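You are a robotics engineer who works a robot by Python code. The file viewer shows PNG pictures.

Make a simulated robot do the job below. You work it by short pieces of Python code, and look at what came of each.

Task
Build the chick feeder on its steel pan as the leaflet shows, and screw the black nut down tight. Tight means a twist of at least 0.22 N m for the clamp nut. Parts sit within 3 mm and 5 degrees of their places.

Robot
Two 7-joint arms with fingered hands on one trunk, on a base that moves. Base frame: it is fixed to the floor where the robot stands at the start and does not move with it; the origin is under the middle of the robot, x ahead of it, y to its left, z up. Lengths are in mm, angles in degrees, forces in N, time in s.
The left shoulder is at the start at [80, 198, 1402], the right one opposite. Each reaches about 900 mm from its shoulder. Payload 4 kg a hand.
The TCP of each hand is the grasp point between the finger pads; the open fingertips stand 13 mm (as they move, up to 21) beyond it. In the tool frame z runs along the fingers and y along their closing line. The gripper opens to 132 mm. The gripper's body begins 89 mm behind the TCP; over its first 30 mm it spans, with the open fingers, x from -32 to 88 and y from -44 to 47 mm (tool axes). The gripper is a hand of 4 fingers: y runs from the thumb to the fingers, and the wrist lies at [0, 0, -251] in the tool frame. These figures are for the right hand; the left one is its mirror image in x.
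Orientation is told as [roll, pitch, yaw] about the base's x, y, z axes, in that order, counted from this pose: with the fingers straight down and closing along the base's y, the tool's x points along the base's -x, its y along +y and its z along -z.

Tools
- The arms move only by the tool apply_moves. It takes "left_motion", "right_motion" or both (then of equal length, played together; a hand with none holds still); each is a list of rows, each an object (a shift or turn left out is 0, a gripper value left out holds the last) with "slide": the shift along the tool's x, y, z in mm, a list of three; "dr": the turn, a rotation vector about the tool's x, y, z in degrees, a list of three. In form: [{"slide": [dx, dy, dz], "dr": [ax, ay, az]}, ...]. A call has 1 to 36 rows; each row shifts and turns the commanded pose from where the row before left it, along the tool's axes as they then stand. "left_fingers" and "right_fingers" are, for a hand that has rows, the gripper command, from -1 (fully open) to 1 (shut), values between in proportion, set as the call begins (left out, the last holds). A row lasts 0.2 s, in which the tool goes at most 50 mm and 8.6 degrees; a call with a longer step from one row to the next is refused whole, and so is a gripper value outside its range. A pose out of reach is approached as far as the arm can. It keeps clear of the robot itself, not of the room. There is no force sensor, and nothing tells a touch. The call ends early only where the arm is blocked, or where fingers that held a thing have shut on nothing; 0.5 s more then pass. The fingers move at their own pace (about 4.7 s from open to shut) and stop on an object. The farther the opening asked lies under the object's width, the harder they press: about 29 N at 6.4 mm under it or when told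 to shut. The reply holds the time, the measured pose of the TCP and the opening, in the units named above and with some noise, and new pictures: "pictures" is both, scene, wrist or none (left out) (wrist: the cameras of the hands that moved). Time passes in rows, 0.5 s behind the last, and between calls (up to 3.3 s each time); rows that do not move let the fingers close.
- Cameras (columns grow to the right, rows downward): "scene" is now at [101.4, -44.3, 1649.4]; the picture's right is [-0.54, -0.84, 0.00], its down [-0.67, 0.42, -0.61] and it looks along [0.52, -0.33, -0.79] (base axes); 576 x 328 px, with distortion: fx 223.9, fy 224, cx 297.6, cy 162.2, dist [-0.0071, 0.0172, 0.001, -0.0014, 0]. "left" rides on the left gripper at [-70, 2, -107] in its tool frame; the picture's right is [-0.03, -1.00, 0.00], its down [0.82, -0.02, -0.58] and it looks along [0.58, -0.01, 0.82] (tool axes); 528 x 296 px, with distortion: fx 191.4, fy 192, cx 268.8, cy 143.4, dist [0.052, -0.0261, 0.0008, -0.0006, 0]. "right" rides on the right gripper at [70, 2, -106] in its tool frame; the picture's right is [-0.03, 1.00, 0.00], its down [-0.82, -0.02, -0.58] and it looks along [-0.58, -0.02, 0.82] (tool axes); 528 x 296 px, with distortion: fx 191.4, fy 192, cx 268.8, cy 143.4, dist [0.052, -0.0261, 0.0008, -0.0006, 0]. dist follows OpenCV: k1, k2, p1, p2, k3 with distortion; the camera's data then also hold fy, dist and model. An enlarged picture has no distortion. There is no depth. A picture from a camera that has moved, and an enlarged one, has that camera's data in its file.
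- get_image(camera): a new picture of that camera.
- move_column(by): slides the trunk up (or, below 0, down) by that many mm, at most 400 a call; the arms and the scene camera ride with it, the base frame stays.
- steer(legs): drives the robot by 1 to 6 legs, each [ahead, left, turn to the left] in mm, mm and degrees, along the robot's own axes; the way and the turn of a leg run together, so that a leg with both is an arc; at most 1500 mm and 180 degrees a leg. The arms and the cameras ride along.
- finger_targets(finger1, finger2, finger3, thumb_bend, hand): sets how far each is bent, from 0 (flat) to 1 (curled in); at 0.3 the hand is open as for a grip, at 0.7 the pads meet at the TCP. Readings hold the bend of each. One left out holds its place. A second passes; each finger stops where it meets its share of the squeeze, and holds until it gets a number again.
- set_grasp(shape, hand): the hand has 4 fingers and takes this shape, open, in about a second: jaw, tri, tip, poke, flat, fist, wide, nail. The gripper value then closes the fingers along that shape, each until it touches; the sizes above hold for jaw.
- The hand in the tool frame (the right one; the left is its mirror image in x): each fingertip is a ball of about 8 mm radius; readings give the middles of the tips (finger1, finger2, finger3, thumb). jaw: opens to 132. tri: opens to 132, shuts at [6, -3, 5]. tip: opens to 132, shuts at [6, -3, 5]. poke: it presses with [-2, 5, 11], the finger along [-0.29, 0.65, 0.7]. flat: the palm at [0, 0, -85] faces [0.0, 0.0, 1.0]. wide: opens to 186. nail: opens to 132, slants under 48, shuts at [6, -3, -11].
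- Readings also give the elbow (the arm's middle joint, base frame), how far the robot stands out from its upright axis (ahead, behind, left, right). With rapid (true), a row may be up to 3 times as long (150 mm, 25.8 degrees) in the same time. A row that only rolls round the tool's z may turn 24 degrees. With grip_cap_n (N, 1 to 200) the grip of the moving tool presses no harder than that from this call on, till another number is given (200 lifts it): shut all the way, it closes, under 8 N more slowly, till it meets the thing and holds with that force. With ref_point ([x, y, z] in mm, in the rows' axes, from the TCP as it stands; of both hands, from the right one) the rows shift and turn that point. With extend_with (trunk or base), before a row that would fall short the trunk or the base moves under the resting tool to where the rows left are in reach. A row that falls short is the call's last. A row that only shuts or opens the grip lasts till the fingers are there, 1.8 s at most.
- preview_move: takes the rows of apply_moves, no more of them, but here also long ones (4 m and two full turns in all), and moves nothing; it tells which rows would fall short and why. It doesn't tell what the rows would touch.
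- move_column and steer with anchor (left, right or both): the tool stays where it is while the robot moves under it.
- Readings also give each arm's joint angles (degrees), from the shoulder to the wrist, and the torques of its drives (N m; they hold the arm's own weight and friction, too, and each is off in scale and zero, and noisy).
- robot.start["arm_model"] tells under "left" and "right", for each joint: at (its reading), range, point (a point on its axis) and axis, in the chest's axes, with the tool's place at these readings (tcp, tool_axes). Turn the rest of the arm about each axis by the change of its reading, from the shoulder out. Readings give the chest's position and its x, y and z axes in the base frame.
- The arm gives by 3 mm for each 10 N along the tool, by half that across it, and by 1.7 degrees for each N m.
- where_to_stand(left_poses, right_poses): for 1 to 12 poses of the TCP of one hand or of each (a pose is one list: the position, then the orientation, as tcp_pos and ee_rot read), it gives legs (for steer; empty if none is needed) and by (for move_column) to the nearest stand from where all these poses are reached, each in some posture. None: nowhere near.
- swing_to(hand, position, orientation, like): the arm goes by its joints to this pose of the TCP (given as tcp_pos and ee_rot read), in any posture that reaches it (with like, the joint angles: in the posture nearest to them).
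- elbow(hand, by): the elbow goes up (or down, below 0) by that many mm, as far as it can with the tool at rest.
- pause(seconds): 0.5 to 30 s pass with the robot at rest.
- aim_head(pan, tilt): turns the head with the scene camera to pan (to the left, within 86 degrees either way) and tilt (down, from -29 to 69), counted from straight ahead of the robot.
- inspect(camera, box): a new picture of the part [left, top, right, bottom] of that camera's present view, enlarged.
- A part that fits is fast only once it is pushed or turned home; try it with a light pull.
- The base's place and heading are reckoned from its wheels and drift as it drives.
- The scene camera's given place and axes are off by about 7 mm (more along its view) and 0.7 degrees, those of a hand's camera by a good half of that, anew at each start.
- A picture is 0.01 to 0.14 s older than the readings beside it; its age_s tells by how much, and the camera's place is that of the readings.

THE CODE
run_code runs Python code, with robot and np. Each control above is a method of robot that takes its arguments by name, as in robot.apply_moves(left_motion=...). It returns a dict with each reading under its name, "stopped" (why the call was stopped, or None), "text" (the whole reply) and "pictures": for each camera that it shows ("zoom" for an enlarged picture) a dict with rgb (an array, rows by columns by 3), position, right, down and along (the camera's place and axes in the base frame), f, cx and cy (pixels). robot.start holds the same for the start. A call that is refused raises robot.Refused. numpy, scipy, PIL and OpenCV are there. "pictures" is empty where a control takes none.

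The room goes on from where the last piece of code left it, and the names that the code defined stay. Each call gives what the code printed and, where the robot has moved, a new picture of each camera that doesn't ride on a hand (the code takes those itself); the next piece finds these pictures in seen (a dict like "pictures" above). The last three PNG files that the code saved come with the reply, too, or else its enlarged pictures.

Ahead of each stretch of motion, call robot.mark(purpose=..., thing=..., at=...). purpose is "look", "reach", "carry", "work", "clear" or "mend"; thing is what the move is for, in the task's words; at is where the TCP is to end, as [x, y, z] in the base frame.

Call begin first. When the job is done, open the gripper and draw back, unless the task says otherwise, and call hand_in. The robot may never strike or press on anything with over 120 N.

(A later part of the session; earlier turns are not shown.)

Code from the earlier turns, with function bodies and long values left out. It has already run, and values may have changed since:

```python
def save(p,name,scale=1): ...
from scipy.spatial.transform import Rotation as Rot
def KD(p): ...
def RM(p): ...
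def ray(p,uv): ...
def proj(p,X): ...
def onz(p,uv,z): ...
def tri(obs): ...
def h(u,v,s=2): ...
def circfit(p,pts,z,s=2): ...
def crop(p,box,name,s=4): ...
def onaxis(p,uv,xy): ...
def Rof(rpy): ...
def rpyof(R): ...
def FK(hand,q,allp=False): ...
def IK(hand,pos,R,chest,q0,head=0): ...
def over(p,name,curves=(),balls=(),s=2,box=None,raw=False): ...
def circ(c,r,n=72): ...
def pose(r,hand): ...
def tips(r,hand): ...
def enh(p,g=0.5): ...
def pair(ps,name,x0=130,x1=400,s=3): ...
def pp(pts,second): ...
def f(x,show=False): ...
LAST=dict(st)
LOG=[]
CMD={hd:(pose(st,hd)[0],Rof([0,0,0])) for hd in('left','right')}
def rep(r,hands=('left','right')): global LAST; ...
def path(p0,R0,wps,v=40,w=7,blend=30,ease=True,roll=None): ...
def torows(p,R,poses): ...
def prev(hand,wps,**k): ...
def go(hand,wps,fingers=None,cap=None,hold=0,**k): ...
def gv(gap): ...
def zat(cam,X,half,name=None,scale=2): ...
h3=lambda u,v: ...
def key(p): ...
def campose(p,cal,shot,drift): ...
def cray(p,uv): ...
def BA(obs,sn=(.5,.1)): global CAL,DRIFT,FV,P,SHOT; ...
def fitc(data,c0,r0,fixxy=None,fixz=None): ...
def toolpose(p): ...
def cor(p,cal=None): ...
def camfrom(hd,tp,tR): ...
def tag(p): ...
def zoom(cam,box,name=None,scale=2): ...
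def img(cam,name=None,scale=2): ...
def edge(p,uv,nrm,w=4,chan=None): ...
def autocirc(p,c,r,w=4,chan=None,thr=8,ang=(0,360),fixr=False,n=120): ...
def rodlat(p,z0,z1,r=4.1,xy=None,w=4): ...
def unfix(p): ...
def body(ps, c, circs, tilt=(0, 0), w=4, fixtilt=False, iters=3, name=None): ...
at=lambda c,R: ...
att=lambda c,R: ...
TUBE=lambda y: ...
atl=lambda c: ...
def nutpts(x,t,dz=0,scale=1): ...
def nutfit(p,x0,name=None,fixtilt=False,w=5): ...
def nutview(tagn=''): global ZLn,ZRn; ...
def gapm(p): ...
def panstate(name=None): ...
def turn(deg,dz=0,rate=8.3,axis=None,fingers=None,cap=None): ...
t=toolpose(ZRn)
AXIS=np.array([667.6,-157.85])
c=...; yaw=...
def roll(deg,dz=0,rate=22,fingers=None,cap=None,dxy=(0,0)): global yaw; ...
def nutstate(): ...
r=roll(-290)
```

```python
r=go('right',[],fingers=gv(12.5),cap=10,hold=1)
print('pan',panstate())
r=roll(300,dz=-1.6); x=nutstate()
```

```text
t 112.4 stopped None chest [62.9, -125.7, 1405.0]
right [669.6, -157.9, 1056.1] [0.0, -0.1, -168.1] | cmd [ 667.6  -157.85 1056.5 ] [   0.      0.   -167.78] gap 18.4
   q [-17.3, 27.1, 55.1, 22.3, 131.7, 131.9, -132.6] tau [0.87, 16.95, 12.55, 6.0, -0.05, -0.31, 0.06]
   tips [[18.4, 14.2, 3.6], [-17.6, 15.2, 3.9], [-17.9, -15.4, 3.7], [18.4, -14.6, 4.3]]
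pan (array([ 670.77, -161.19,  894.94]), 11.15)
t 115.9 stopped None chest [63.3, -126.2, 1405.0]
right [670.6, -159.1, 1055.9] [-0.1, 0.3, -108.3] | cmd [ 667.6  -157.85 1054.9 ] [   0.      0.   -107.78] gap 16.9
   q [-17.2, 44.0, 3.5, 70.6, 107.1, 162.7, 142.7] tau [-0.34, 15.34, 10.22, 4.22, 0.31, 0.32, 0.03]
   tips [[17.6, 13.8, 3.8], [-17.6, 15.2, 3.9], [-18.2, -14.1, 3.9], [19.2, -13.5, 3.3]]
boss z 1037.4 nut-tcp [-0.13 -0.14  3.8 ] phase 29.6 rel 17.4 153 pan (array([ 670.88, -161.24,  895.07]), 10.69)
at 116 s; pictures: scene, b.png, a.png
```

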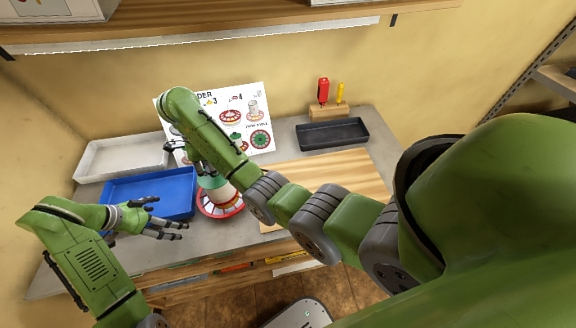

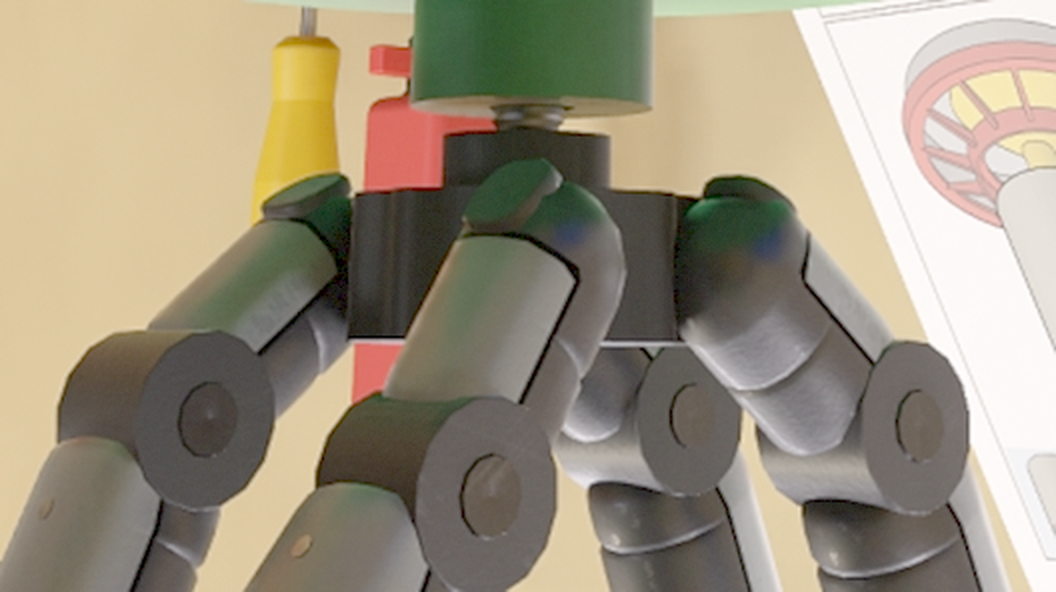

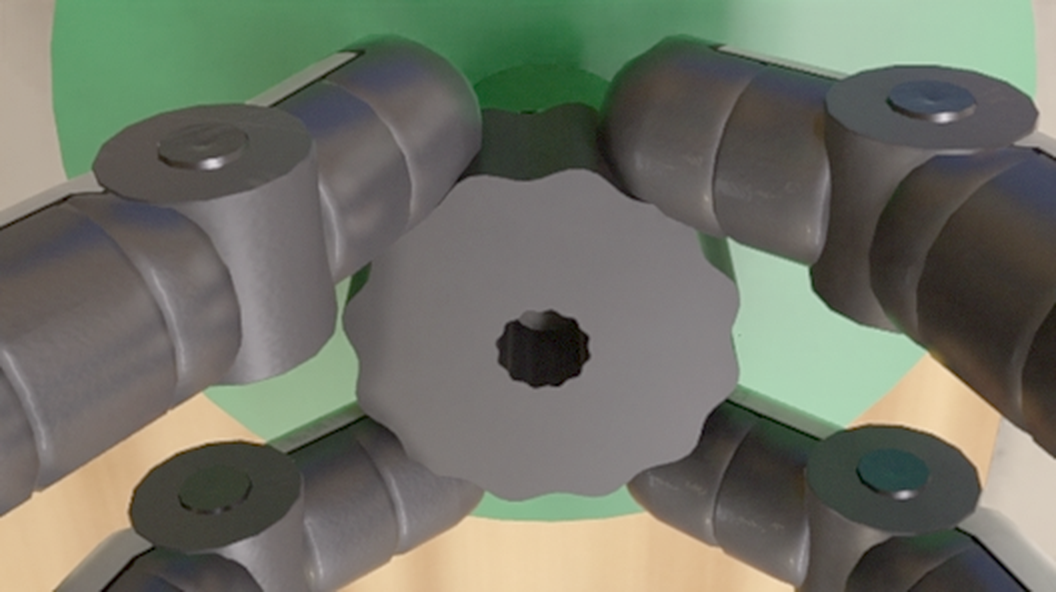

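```python
def regrip(back=300,up=0.6,cap=10):
    r=go('right',[],fingers=gv(37),hold=1)
    if min(abs(t[1]) for t in r['right_fingertips'])<23: r=robot.pause(seconds=.5); rep(r,['right'])
    assert min(abs(t[1]) for t in r['right_fingertips'])>23
    r=roll(-back,dz=up); x=nutstate()
    assert np.linalg.norm(x[:2]-CMD['right'][0][:2])<1.5
    return go('right',[],fingers=gv(12.5),cap=cap,hold=1)
r=regrip(302)
r=roll(302,dz=-1.7); x=nutstate()
```

```text
t 117.1 stopped None chest [63.1, -125.8, 1405.0]
right [670.5, -159.0, 1055.4] [-0.1, 0.4, -108.1] | cmd [ 667.6  -157.85 1054.9 ] [   0.      0.   -107.78] gap 37.0
   q [-17.1, 44.0, 3.4, 70.6, 107.4, 162.5, 142.7] tau [0.28, 17.08, 11.11, 5.05, 0.09, -0.06, 0.0]
   tips [[17.6, 27.3, 4.4], [-18.4, 27.4, 4.9], [-18.1, -27.4, 5.4], [17.8, -27.6, 5.6]]
t 120.6 stopped None chest [62.9, -125.8, 1405.0]
right [667.9, -158.5, 1054.6] [0.0, 0.0, -166.4] | cmd [ 667.6  -157.85 1055.5 ] [   0.      0.   -165.78] gap 36.8
   q [-17.3, 26.8, 55.3, 22.5, 131.9, 131.7, -134.3] tau [-0.07, 16.47, 12.27, 4.82, 0.01, -0.05, -0.02]
   tips [[17.6, 27.3, 4.4], [-18.4, 27.4, 4.9], [-18.1, -27.4, 5.4], [17.8, -27.6, 5.6]]
boss z 1037.2 nut-tcp [ 0.46 -0.95  3.18] phase 29.4 rel 15.2 173 pan (array([ 671.11, -161.58,  894.9 ]), 10.69)
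t 122.3 stopped None chest [63.3, -126.2, 1405.0]
right [668.0, -158.6, 1054.2] [0.0, -0.1, -166.2] | cmd [ 667.6  -157.85 1055.5 ] [   0.      0.   -165.78] gap 16.5
   q [-17.4, 26.9, 55.2, 22.4, 131.9, 131.7, -134.4] tau [-0.24, 18.0, 13.29, 5.89, 0.27, 0.12, -0.02]
   tips [[18.0, 14.9, 3.8], [-17.9, 15.1, 5.6], [-18.4, -12.8, 3.2], [19.3, -14.2, 4.7]]
t 126.2 stopped None chest [63.4, -125.8, 1405.0]
right [669.8, -157.7, 1053.7] [-0.1, 0.0, -108.2] | cmd [ 667.6  -157.85 1053.8 ] [   0.      0.   -107.78] gap 16.5
   q [-17.4, 44.1, 3.7, 69.8, 107.4, 162.2, 143.2] tau [0.33, 17.8, 11.72, 5.73, 0.16, -0.03, 0.03]
   tips [[18.8, 13.1, 3.3], [-17.7, 14.6, 3.9], [-17.8, -13.9, 3.2], [19.0, -12.8, 3.6]]
boss z 1036.2 nut-tcp [ 0.11 -0.08  3.95] phase 28.6 rel 16.4 155 pan (array([ 671.19, -160.29,  895.02]), 1.94)
at 126 s; pictures: scene, b.png, a.png
```

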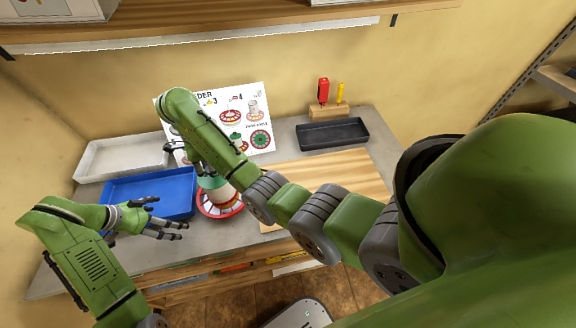

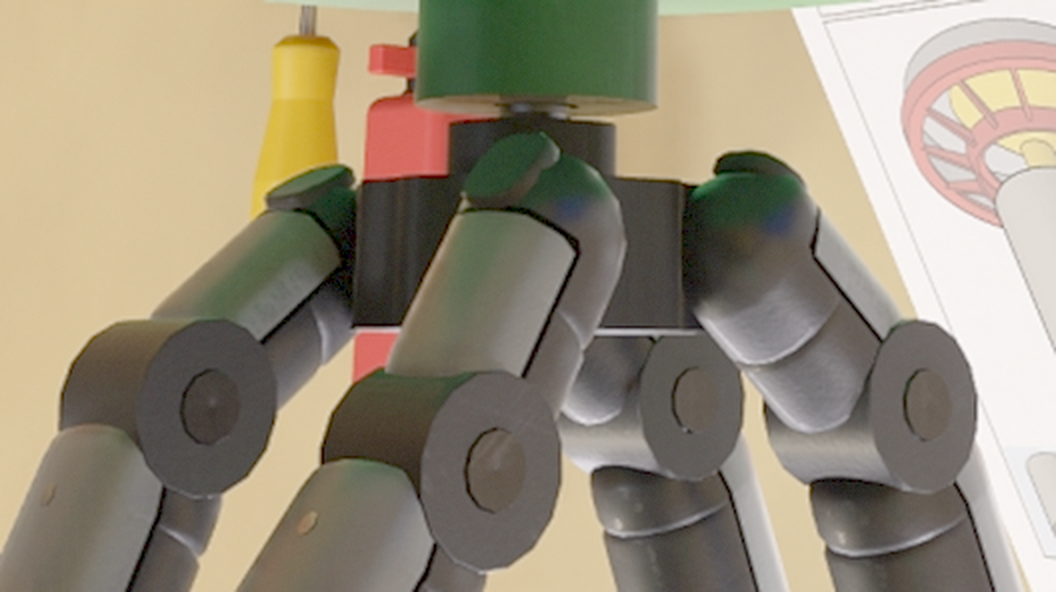

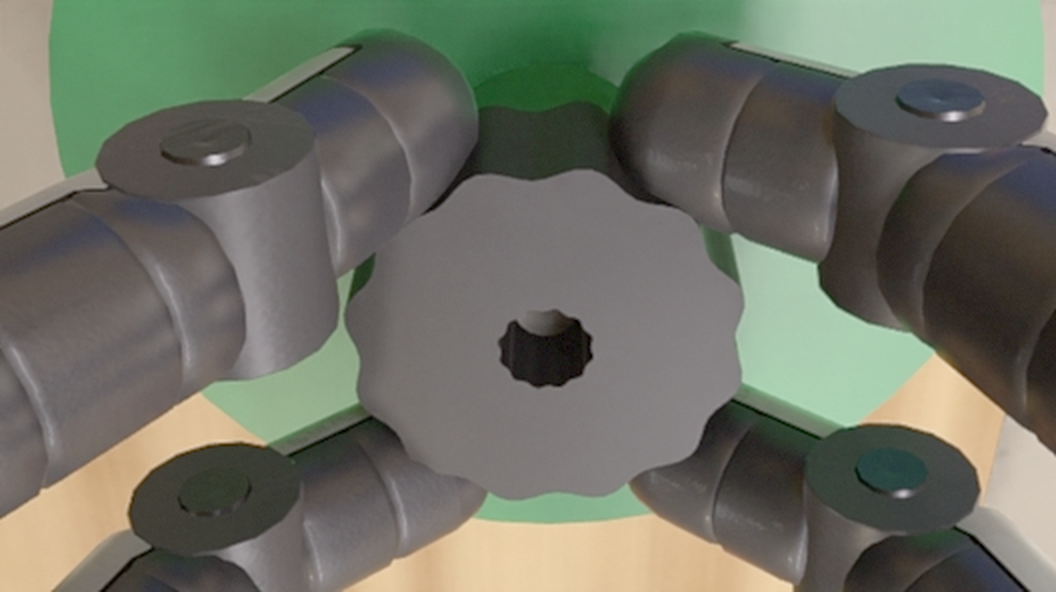

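```python
r=regrip(301,up=0.8)
r=go('right',[(CMD['right'][0]+[0,0,-3.2],None,3)],ease=False)
r=roll(301,dz=-1.05,rate=18); x=nutstate()
```

```text
t 127.4 stopped None chest [63.2, -125.8, 1405.0]
right [670.7, -158.0, 1053.0] [-0.1, 0.0, -108.3] | cmd [ 667.6  -157.85 1053.8 ] [   0.      0.   -107.78] gap 38.1
   q [-17.4, 44.1, 3.8, 69.7, 107.3, 162.2, 143.1] tau [0.5, 16.72, 11.01, 5.14, 0.02, -0.01, 0.02]
   tips [[18.0, 25.9, 5.6], [-18.1, 25.4, 5.3], [-18.0, -27.0, 5.0], [18.1, -27.1, 4.8]]
t 131.4 stopped None chest [62.9, -125.8, 1405.0]
right [669.0, -158.3, 1055.4] [-0.1, -0.1, -167.0] | cmd [ 667.6  -157.85 1054.6 ] [   0.      0.   -166.78] gap 37.8
   q [-17.2, 27.1, 55.5, 21.5, 132.4, 131.1, -133.2] tau [0.66, 16.27, 12.12, 5.12, 0.17, -0.11, 0.08]
   tips [[18.0, 25.9, 5.6], [-18.1, 25.4, 5.3], [-18.6, -25.1, 4.9], [18.1, -27.1, 4.8]]
boss z 1036.1 nut-tcp [0.28 0.6  1.58] phase 28.4 rel 15.2 170 pan (array([ 671.36, -160.24,  894.93]), 1.99)
t 132.5 stopped None chest [62.9, -125.8, 1405.0]
right [670.7, -158.9, 1054.4] [-0.1, -0.1, -167.0] | cmd [ 667.6  -157.85 1054.6 ] [   0.      0.   -166.78] gap 20.0
   q [-17.2, 27.0, 55.5, 21.6, 132.4, 131.1, -133.2] tau [0.87, 17.21, 12.81, 5.97, -0.09, -0.36, 0.07]
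   tips [[17.0, 14.2, 4.3], [-17.8, 13.7, 4.0], [-18.7, -14.2, 3.5], [19.2, -17.0, 4.7]]
t 133.4 stopped None chest [61.2, -126.6, 1403.4]
right [670.5, -158.6, 1053.8] [-0.1, 0.0, -167.0] | cmd [ 667.6  -157.85 1051.4 ] [   0.      0.   -166.78] gap 19.3
   q [-17.3, 27.1, 55.2, 21.7, 132.6, 130.8, -133.0] tau [0.35, 15.33, 11.21, 4.72, 0.19, -0.14, 0.04]
   tips [[17.0, 14.2, 4.3], [-17.8, 13.7, 4.0], [-18.7, -14.2, 3.5], [19.1, -15.0, 3.8]]
t 137.4 stopped None chest [61.0, -126.4, 1403.4]
right [671.6, -158.2, 1053.1] [-0.1, 0.1, -108.2] | cmd [ 667.6  -157.85 1050.35] [   0.      0.   -107.78] gap 18.4
   q [-17.2, 43.3, 5.3, 68.5, 109.7, 159.8, 145.2] tau [0.53, 14.45, 9.03, 4.03, -0.09, -0.08, 0.1]
   tips [[17.8, 13.2, 3.2], [-17.7, 12.1, 4.0], [-18.0, -13.4, 4.5], [18.8, -13.5, 3.7]]
boss z 1034.75 nut-tcp [-0.2   0.48  4.48] phase 0.8 rel 18.5 154 pan (array([ 671.81, -160.41,  894.72]), 1.82)
at 137 s; pictures: scene, b.png, a.png
```

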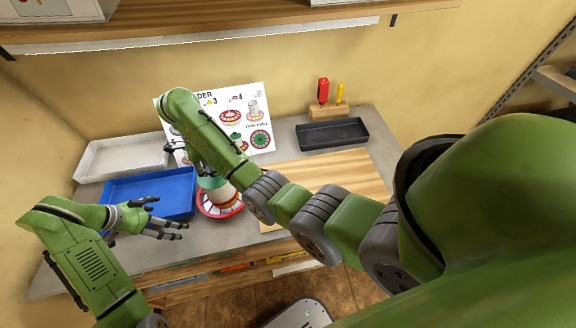

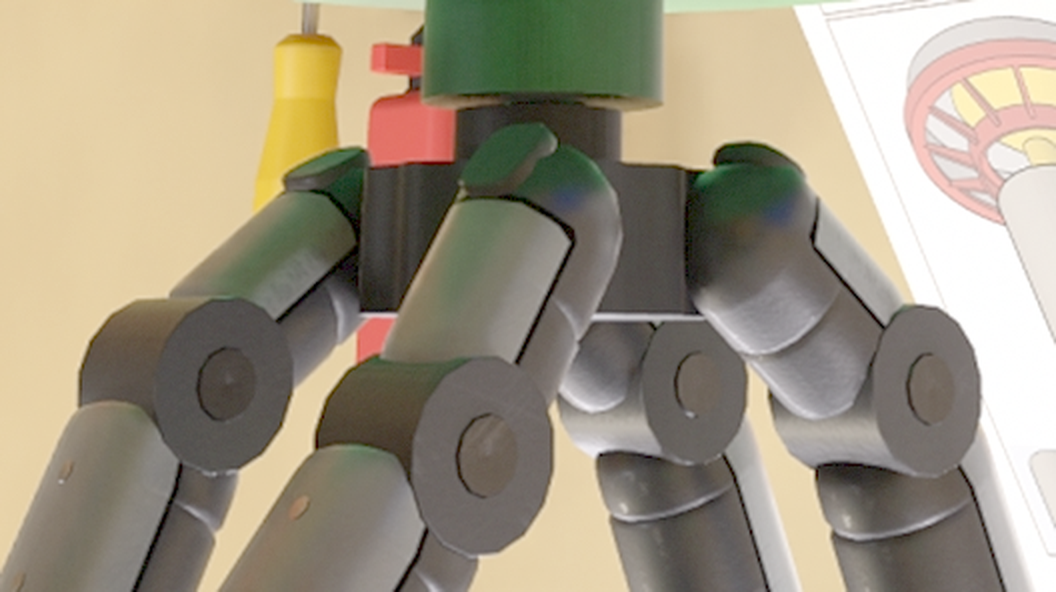

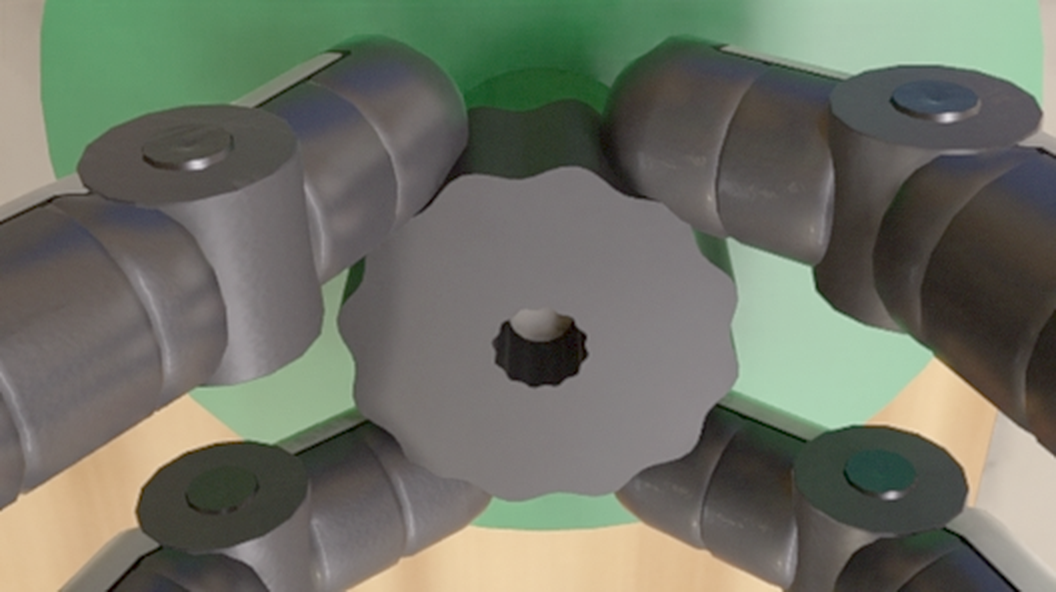

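```python
r=go('right',[(CMD['right'][0]+[0,0,2.0],None,2)],fingers=gv(37),hold=1,ease=False)
assert min(abs(t[1]) for t in r['right_fingertips'])>23
r=roll(-332,dz=0.7); x=nutstate()
ZLg=zoom('left',[240,208,282,236]); save(enh(ZLg,.45),'c.png',3)
print(r["right joints allow a turn about the tool's z of"] if "right joints allow a turn about the tool's z of" in r else None)
t7=np.array([l[0]['right_joint torques'][6] for l in LOG]); print(t7.mean(),t7.std(),t7[-25:])
```

```text
t 138.3 stopped None chest [62.9, -127.0, 1403.8]
right [671.6, -158.3, 1052.9] [-0.2, 0.1, -108.2] | cmd [ 667.6  -157.85 1052.35] [   0.      0.   -107.78] gap 38.3
   q [-17.2, 43.1, 5.6, 68.4, 109.3, 160.3, 144.7] tau [0.18, 16.64, 11.41, 5.35, 0.05, -0.01, 0.03]
   tips [[18.2, 27.8, 4.3], [-17.7, 27.4, 4.8], [-18.3, -26.6, 5.1], [17.6, -26.9, 4.8]]
t 142.2 stopped None chest [62.8, -127.0, 1403.8]
right [668.6, -159.3, 1052.1] [-0.1, -0.2, -136.2] | cmd [ 667.6  -157.85 1053.05] [   0.      0.   -135.78] gap 37.2
   q [-17.3, 26.9, 59.7, 14.9, 134.9, 126.9, -161.4] tau [0.34, 15.67, 12.38, 5.59, 0.04, -0.05, 0.08]
   tips [[18.2, 26.7, 4.3], [-17.6, 25.6, 5.4], [-18.2, -26.6, 4.5], [17.6, -26.9, 4.8]]
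boss z 1035.1 nut-tcp [0.23 0.32 3.66] phase 0.6 rel 16.3 169 pan (array([ 671.33, -160.55,  894.98]), 1.83)
[360.0, -10.0]
0.04534482758620689 0.04094637019159116 [ 0.09  0.04  0.    0.02  0.04 -0.01  0.08  0.07  0.12  0.03  0.05  0.07  0.06  0.03  0.   -0.02 -0.02  0.03  0.02  0.08  0.07  0.04  0.1   0.03
  0.08]
at 142 s; pictures: scene, b.png, a.png, c.png
```

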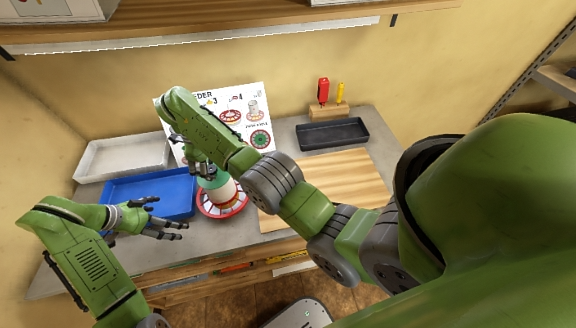

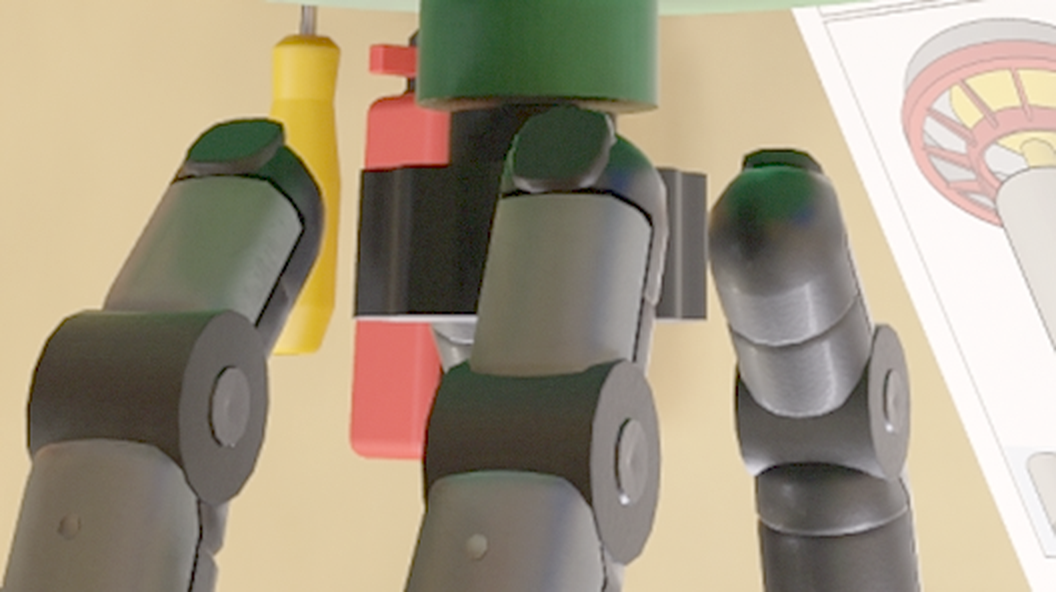

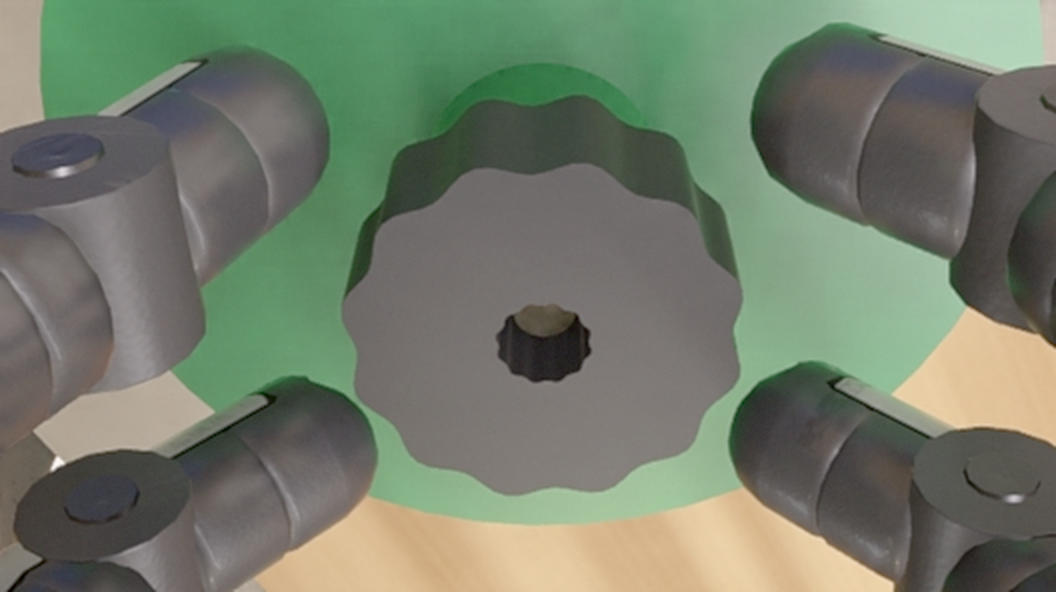

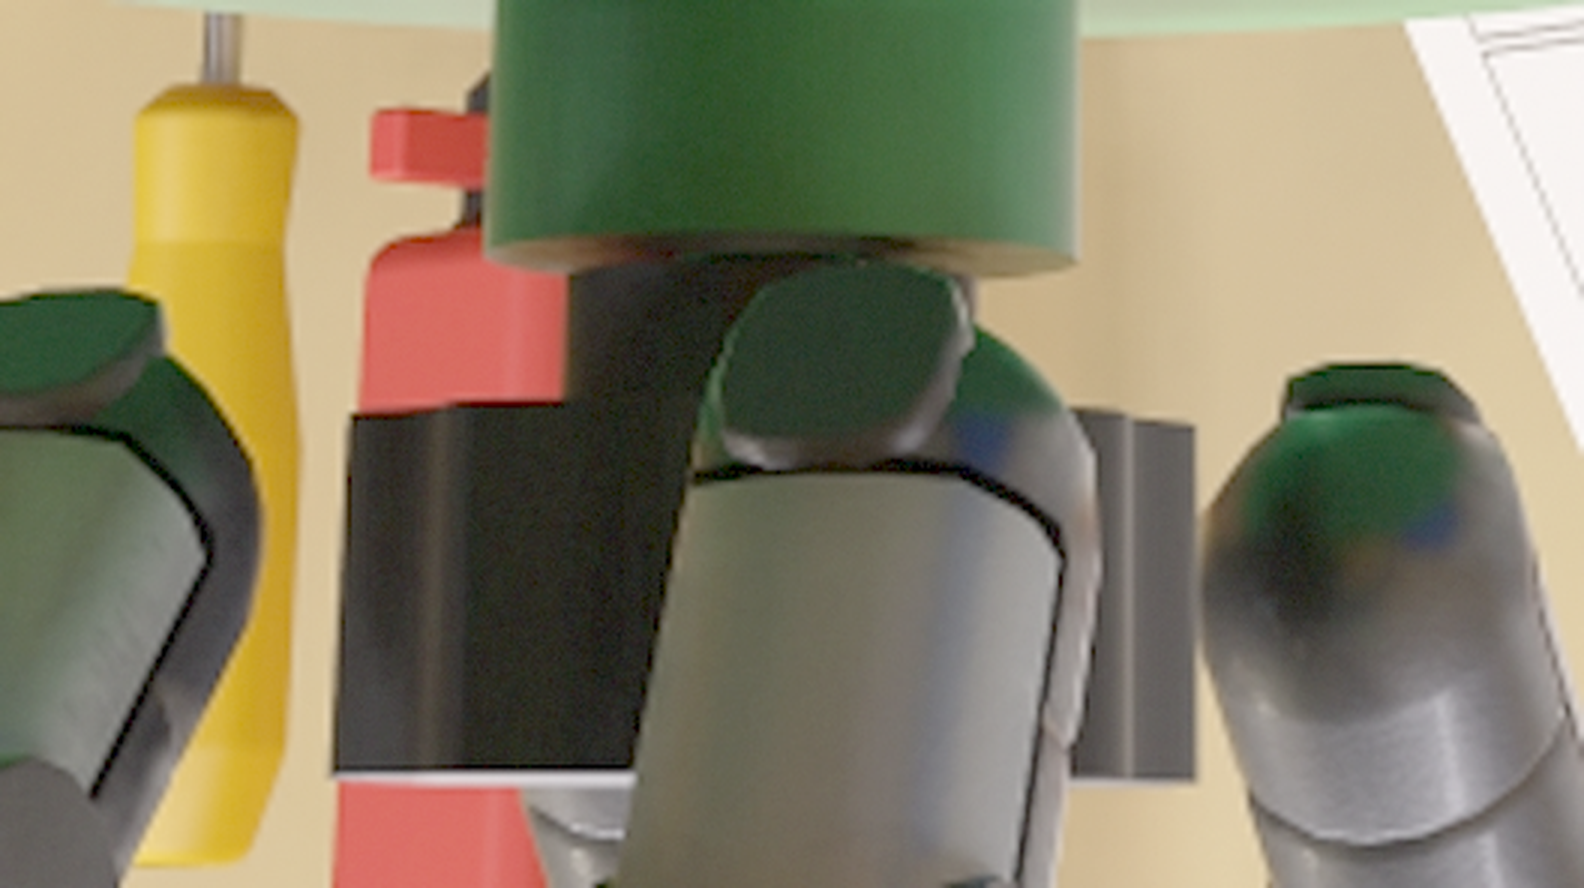

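```python
r=go('right',[],fingers=gv(12.5),cap=22,hold=2)
r=go('right',[(CMD['right'][0]+[0,0,-4.5],None,2.5)],ease=False)
r=roll(200,dz=-0.7,rate=15); x=nutstate()
```

```text
t 144.0 stopped None chest [63.2, -127.1, 1403.7]
right [669.0, -158.5, 1051.3] [-0.1, -0.2, -136.4] | cmd [ 667.6  -157.85 1053.05] [   0.      0.   -135.78] gap 18.3
   q [-17.3, 26.9, 59.6, 15.0, 135.0, 126.9, -161.2] tau [-0.27, 19.26, 14.34, 6.86, 0.06, -0.02, -0.01]
   tips [[18.0, 14.2, 3.5], [-18.1, 12.0, 3.4], [-18.2, -11.9, 3.0], [18.9, -13.4, 4.2]]
t 144.9 stopped None chest [62.1, -127.3, 1404.2]
right [670.5, -158.3, 1050.4] [0.0, -0.1, -136.4] | cmd [ 667.6  -157.85 1048.55] [   0.      0.   -135.78] gap 17.5
   q [-17.3, 27.2, 58.9, 15.2, 135.2, 126.4, -160.8] tau [-0.35, 15.37, 10.79, 4.55, 0.4, -0.22, 0.06]
   tips [[16.9, 14.1, 2.9], [-18.2, 10.7, 2.9], [-18.3, -10.8, 3.2], [19.6, -13.1, 4.4]]
t 148.3 stopped None chest [63.2, -127.0, 1404.1]
right [669.7, -159.7, 1050.5] [-0.2, -0.3, 23.6] | cmd [ 667.6  -157.85 1047.85] [ 0.    0.   24.22] gap 17.1
   q [-17.4, 32.8, 29.2, 51.2, 119.6, 148.1, 23.7] tau [0.09, 13.95, 9.27, 3.07, 0.41, 0.59, 0.13]
   tips [[18.0, 13.2, 3.4], [-17.5, 9.7, 0.5], [-18.3, -10.8, 3.2], [20.4, -11.9, 2.9]]
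boss z 1033.8 nut-tcp [-0.55 -0.85  5.98] phase 13.0 rel 18.8 139 pan (array([ 671.  , -161.79,  895.02]), 0.7)
at 148 s; pictures: scene, b.png, a.png
```

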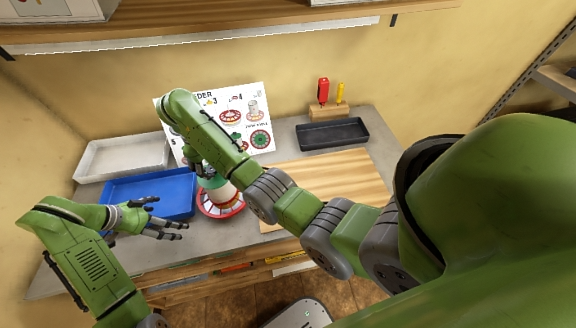

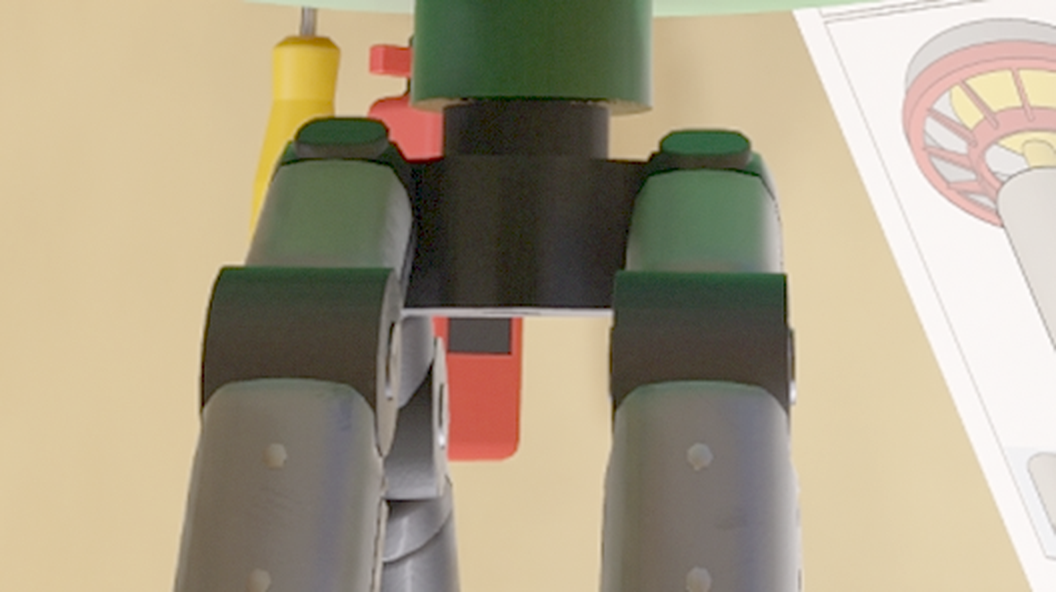

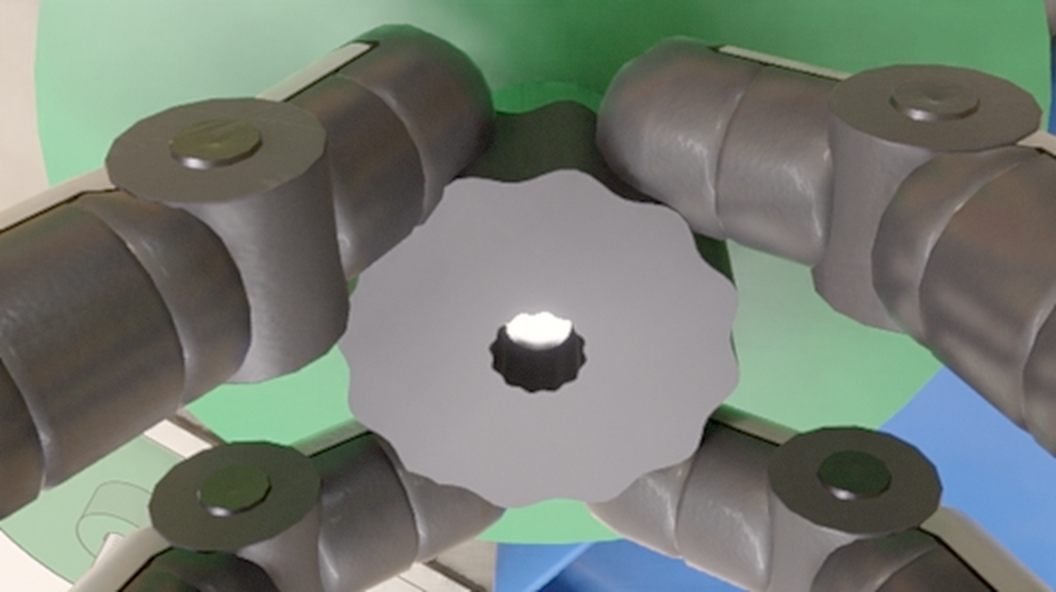

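```python
def step(deg,dz=0):
    r=roll(deg,dz=dz,rate=5); x=nutstate(); return r['right_joint torques'][6]-0.045,panstate()[1]
ph0=panstate()[1]
for i in range(5):
    tq,ph_=step(10,-1.5 if i==0 else -0.03); print('>>> net torque',round(tq,2),'feeder',ph_)
    if tq>0.2 or abs(ph_-ph0)>2.5: break
```

```text
t 149.1 stopped None chest [62.9, -127.0, 1404.2]
right [669.8, -160.0, 1050.3] [-0.1, -0.4, 13.3] | cmd [ 667.6  -157.85 1046.35] [ 0.    0.   14.22] gap 16.8
   q [-17.3, 33.4, 27.3, 52.9, 118.8, 149.0, 33.1] tau [-0.19, 12.7, 8.29, 2.97, 0.25, 0.38, 0.13]
   tips [[18.0, 13.2, 3.4], [-17.5, 9.7, 0.5], [-18.3, -10.8, 3.2], [19.7, -10.8, 2.8]]
boss z 1033.8 nut-tcp [-0.73 -0.72  6.11] phase 3.0 rel 18.8 136 pan (array([ 670.93, -162.13,  894.95]), 0.63)
>>> net torque 0.09 feeder 0.65
t 149.8 stopped None chest [64.0, -125.9, 1404.6]
right [670.0, -160.1, 1050.3] [-0.1, -0.3, 3.5] | cmd [ 667.6  -157.85 1046.32] [0.   0.   4.22] gap 16.8
   q [-17.3, 34.3, 25.4, 54.2, 118.2, 149.8, 42.2] tau [-0.84, 14.15, 9.92, 4.08, 0.4, 0.36, 0.13]
   tips [[18.0, 13.2, 3.4], [-17.5, 9.7, 0.5], [-18.3, -10.8, 3.2], [19.8, -12.6, 2.8]]
boss z 1033.5 nut-tcp [-0.83 -0.68  6.03] phase 23.1 rel 18.8 135 pan (array([ 671.3 , -161.87,  894.77]), 0.64)
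>>> net torque 0.09 feeder 0.7
t 150.5 stopped None chest [64.0, -126.0, 1404.6]
right [670.1, -160.2, 1050.3] [0.0, -0.3, -6.4] | cmd [ 667.6  -157.85 1046.29] [ 0.    0.   -5.78] gap 16.8
   q [-17.3, 35.1, 23.6, 55.6, 117.5, 150.7, 51.4] tau [-0.54, 13.93, 9.55, 4.0, 0.32, 0.27, 0.09]
   tips [[18.0, 13.2, 3.4], [-17.5, 9.7, 0.5], [-18.3, -10.8, 3.2], [19.9, -11.0, 2.4]]
boss z 1033.65 nut-tcp [-0.98 -0.53  6.11] phase 13.1 rel 18.9 136 pan (array([ 671.34, -161.83,  894.81]), 0.64)
>>> net torque 0.04 feeder 0.65
t 151.2 stopped None chest [63.5, -126.0, 1404.6]
right [670.3, -158.9, 1049.2] [0.1, -0.3, -16.6] | cmd [ 667.6  -157.85 1046.26] [  0.     0.   -15.78] gap 16.8
   q [-17.3, 35.9, 21.6, 57.0, 116.8, 151.4, 60.9] tau [-0.45, 14.3, 8.62, 3.32, 0.66, 0.4, 0.11]
   tips [[18.0, 13.2, 3.4], [-17.5, 9.7, 0.5], [-18.3, -10.8, 3.2], [19.9, -11.0, 2.4]]
boss z 1033.6 nut-tcp [-0.91 -0.35  6.04] phase 3.0 rel 18.8 141 pan (array([ 671.27, -161.69,  894.74]), 0.6)
>>> net torque 0.07 feeder 0.61
t 151.9 stopped None chest [63.8, -125.9, 1404.6]
right [670.2, -158.9, 1049.2] [0.1, -0.1, -26.7] | cmd [ 667.6  -157.85 1046.23] [  0.     0.   -25.78] gap 16.8
   q [-17.2, 36.6, 20.0, 58.2, 116.0, 152.5, 70.1] tau [-0.75, 14.44, 9.21, 3.8, 0.7, 0.58, 0.1]
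   tips [[18.0, 13.2, 3.4], [-17.5, 9.7, 0.5], [-18.3, -10.8, 3.2], [19.9, -11.0, 2.4]]
boss z 1033.6 nut-tcp [-0.97 -0.21  5.97] phase 23.1 rel 18.9 138 pan (array([ 671.05, -161.6 ,  894.83]), 0.56)
>>> net torque 0.06 feeder 0.58
at 152 s; pictures: scene, b.png, a.png
```

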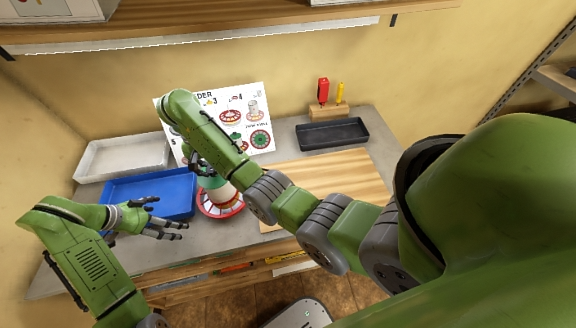

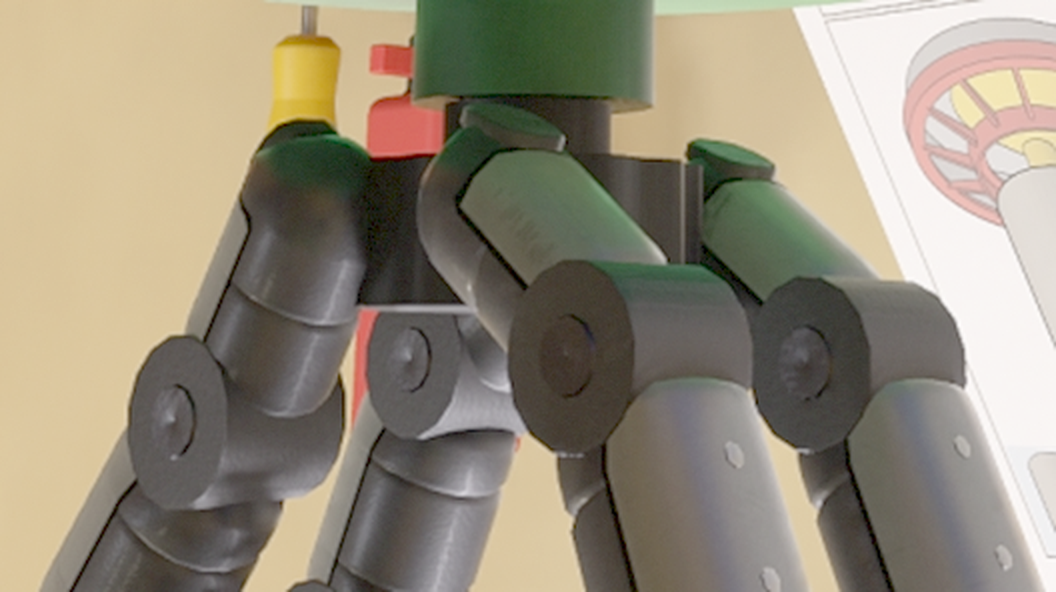

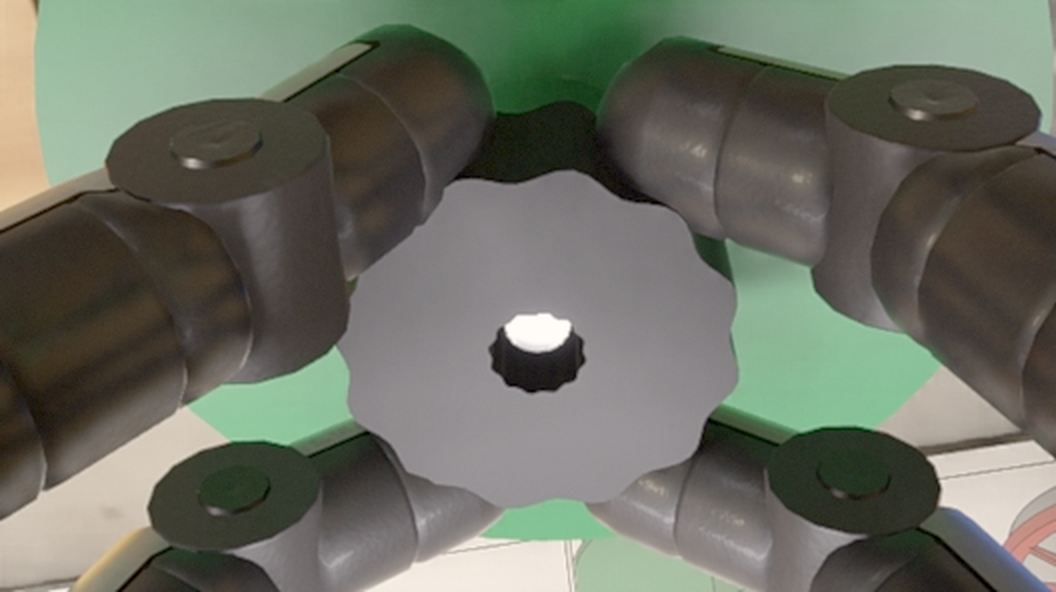

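```python
for i in range(8):
    tq,ph_=step(12,-0.04); print('>>> net torque',round(tq,2),'feeder',ph_)
    if tq>0.2 or abs(ph_-ph0)>2.5 or LAST['right_joint angles'][6]>157: break
```

```text
t 153.0 stopped None chest [64.0, -126.1, 1404.6]
right [670.2, -159.1, 1049.2] [0.0, -0.2, -38.5] | cmd [ 667.6  -157.85 1046.19] [  0.     0.   -37.78] gap 16.8
   q [-17.3, 37.4, 18.0, 59.8, 114.9, 153.6, 81.0] tau [-0.74, 14.26, 9.23, 4.17, 0.48, 0.27, 0.09]
   tips [[18.0, 13.2, 3.4], [-17.5, 9.7, 0.5], [-18.3, -10.8, 3.2], [19.9, -11.0, 2.4]]
boss z 1033.5 nut-tcp [-1.12  0.15  6.17] phase 11.2 rel 18.9 141 pan (array([ 671.01, -161.48,  894.81]), 0.59)
>>> net torque 0.04 feeder 0.61
t 154.0 stopped None chest [63.6, -126.0, 1404.7]
right [670.2, -159.3, 1049.0] [0.1, -0.4, -50.5] | cmd [ 667.6  -157.85 1046.15] [  0.     0.   -49.78] gap 16.8
   q [-17.3, 38.3, 15.8, 61.5, 114.2, 154.3, 92.3] tau [-0.6, 14.23, 8.53, 3.7, 0.63, 0.33, 0.1]
   tips [[18.0, 13.2, 3.4], [-17.5, 9.7, 0.5], [-18.3, -10.8, 3.2], [19.9, -11.0, 2.4]]
boss z 1033.5 nut-tcp [-0.99  0.26  6.1 ] phase 29.3 rel 19.1 142 pan (array([ 671.07, -161.44,  894.86]), 0.56)
>>> net torque 0.06 feeder 0.55
t 155.0 stopped None chest [63.8, -126.1, 1404.6]
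right [670.5, -160.8, 1049.9] [0.0, 0.0, -62.4] | cmd [ 667.6  -157.85 1046.11] [  0.     0.   -61.78] gap 16.8
   q [-17.2, 39.4, 13.8, 62.5, 113.3, 155.6, 103.1] tau [-0.53, 15.23, 9.15, 4.04, 0.67, 0.4, 0.16]
   tips [[18.0, 13.2, 3.4], [-17.5, 9.7, 0.5], [-18.3, -10.8, 3.2], [20.1, -12.0, 3.4]]
boss z 1037.6 nut-tcp [-0.86  0.43  6.02] phase 17.4 rel 19.2 144 pan (array([ 671.01, -161.47,  894.84]), 0.52)
>>> net torque 0.12 feeder 0.54
t 156.0 stopped None chest [63.8, -126.1, 1404.6]
right [670.4, -160.7, 1049.8] [0.1, 0.1, -74.4] | cmd [ 667.6  -157.85 1046.07] [  0.     0.   -73.78] gap 16.8
   q [-17.2, 40.0, 11.7, 64.4, 112.7, 156.3, 114.6] tau [-0.89, 14.61, 9.76, 3.8, 0.48, 0.23, 0.12]
   tips [[18.0, 13.2, 3.4], [-17.5, 9.7, 0.5], [-18.3, -10.8, 3.2], [20.1, -12.0, 3.4]]
boss z 1033.3 nut-tcp [-0.84  0.86  6.38] phase 5.8 rel 19.6 140 pan (array([ 671.07, -161.11,  894.7 ]), 0.3)
>>> net torque 0.07 feeder 0.32
t 157.1 stopped None chest [61.6, -127.0, 1405.1]
right [670.3, -160.7, 1049.8] [0.1, -0.2, -86.2] | cmd [ 667.6  -157.85 1046.03] [  0.     0.   -85.78] gap 16.9
   q [-17.3, 41.1, 9.7, 65.5, 112.0, 156.9, 125.8] tau [-0.14, 15.46, 9.24, 4.3, 0.31, 0.06, 0.22]
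   tips [[18.0, 13.2, 3.4], [-17.5, 9.7, 0.5], [-18.3, -10.8, 3.2], [20.1, -12.0, 3.4]]
boss z 1033.15 nut-tcp [-0.79  0.87  6.25] phase 24.3 rel 20.1 146 pan (array([ 671.26, -161.03,  894.64]), 0.25)
>>> net torque 0.17 feeder 0.25
t 158.1 stopped None chest [61.9, -127.0, 1405.1]
right [670.0, -160.6, 1049.7] [0.3, -0.1, -98.4] | cmd [ 667.6  -157.85 1045.99] [  0.     0.   -97.78] gap 16.9
   q [-17.3, 41.7, 7.9, 67.0, 111.3, 157.8, 137.1] tau [-0.83, 14.71, 8.69, 3.96, 0.44, 0.48, 0.27]
   tips [[18.0, 13.2, 3.4], [-17.5, 9.7, 0.5], [-18.3, -10.8, 3.2], [20.1, -12.0, 3.4]]
boss z 1033.1 nut-tcp [-0.45  1.02  6.3 ] phase 12.9 rel 20.7 142 pan (array([ 671.19, -160.74,  894.64]), 0.17)
>>> net torque 0.23 feeder 0.15
at 158 s; pictures: scene, b.png, a.png
```

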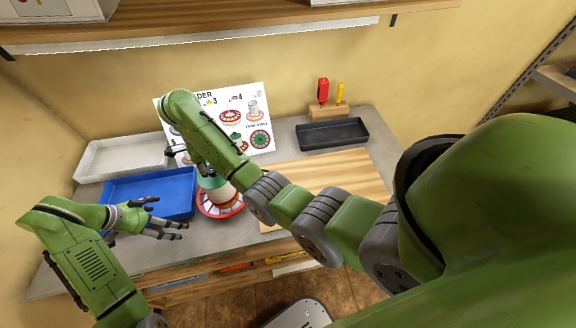

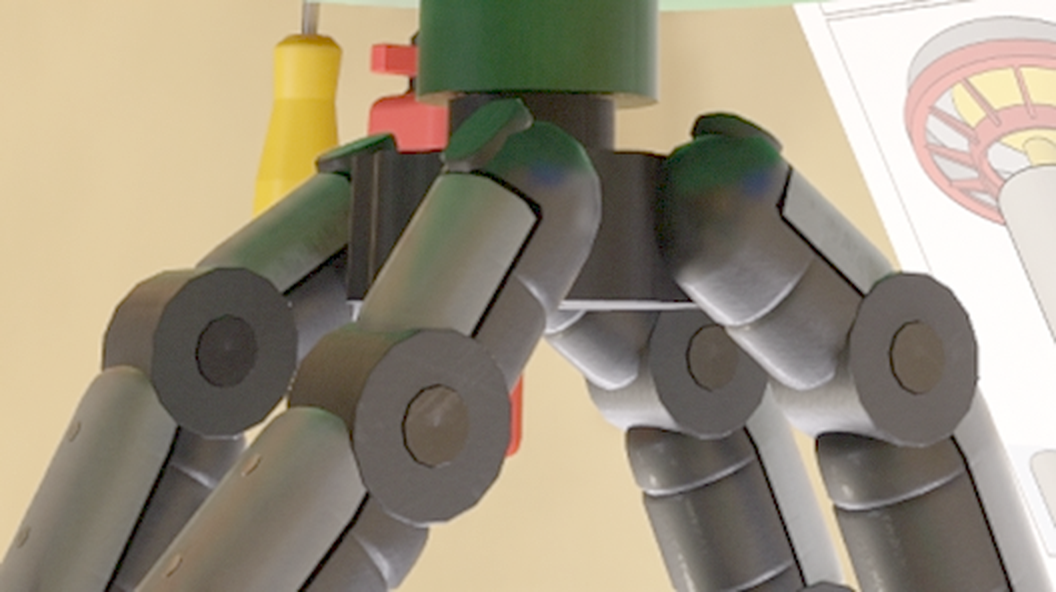

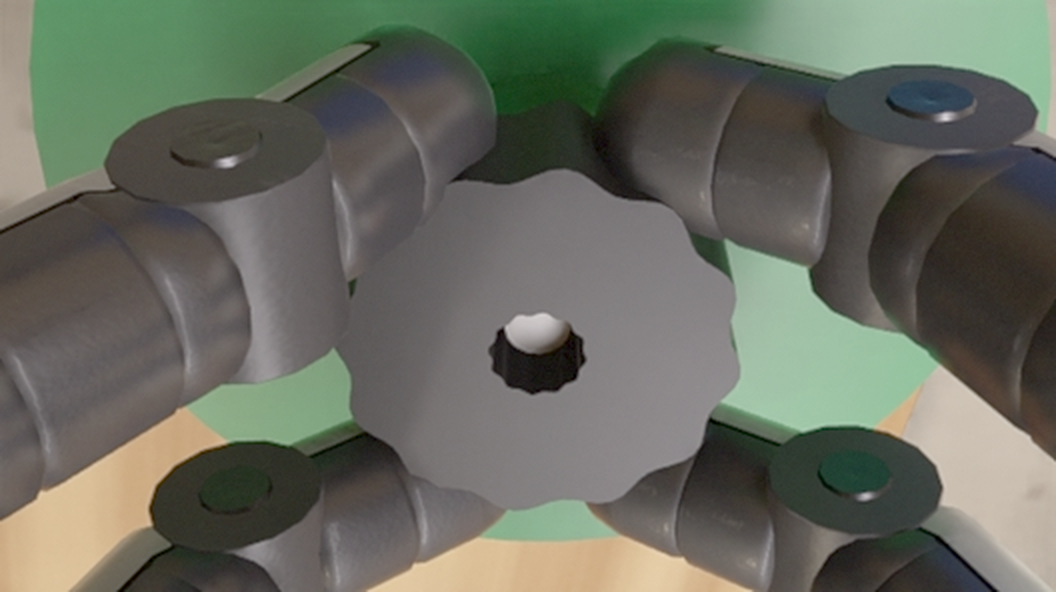

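```python
for d in (16,15):
    tq,ph_=step(d,-0.05); print('>>> net torque',round(tq,2),'feeder',ph_)
    if tq>0.42 or abs(ph_-ph0)>4: break
ts=[LAST['right_joint torques'][6]]+[robot.pause(seconds=.5)['right_joint torques'][6] for _ in range(4)]
print(ts,np.mean(ts)-0.04)
```

```text
t 159.3 stopped None chest [61.9, -126.8, 1405.1]
right [670.4, -157.7, 1049.9] [-0.1, 0.1, -114.1] | cmd [ 667.6  -157.85 1045.94] [   0.      0.   -113.78] gap 16.8
   q [-17.3, 43.2, 5.3, 68.3, 110.8, 158.4, 152.4] tau [1.03, 15.43, 9.39, 3.91, 0.03, -0.14, 0.29]
   tips [[18.3, 12.1, 2.8], [-17.5, 9.7, 0.5], [-18.3, -10.8, 3.2], [20.1, -12.0, 3.4]]
boss z 1037.35 nut-tcp [-0.39  1.02  6.09] phase 28.0 rel 21.8 139 pan (array([ 671.05, -159.52,  894.77]), -1.36)
>>> net torque 0.24 feeder -1.38
t 160.3 stopped None chest [62.2, -126.9, 1403.4]
right [670.1, -158.1, 1050.0] [0.0, 0.2, -128.9] | cmd [ 667.6  -157.85 1045.89] [   0.      0.   -128.78] gap 16.8
   q [-17.4, 44.1, 3.1, 69.7, 110.4, 158.9, 166.8] tau [0.84, 15.3, 8.61, 3.61, -0.13, -0.01, 0.37]
   tips [[18.3, 12.1, 2.8], [-18.1, 10.5, 2.3], [-18.3, -10.8, 3.2], [20.1, -12.0, 3.4]]
boss z 1041.0 nut-tcp [-0.02  1.09  6.17] phase 14.1 rel 22.9 138 pan (array([ 671.94, -158.82,  894.84]), -4.01)
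>>> net torque 0.33 feeder -4.02
[0.37, 0.38, 0.41, 0.38, 0.35] 0.338
at 162 s; pictures: scene, b.png, a.png
```

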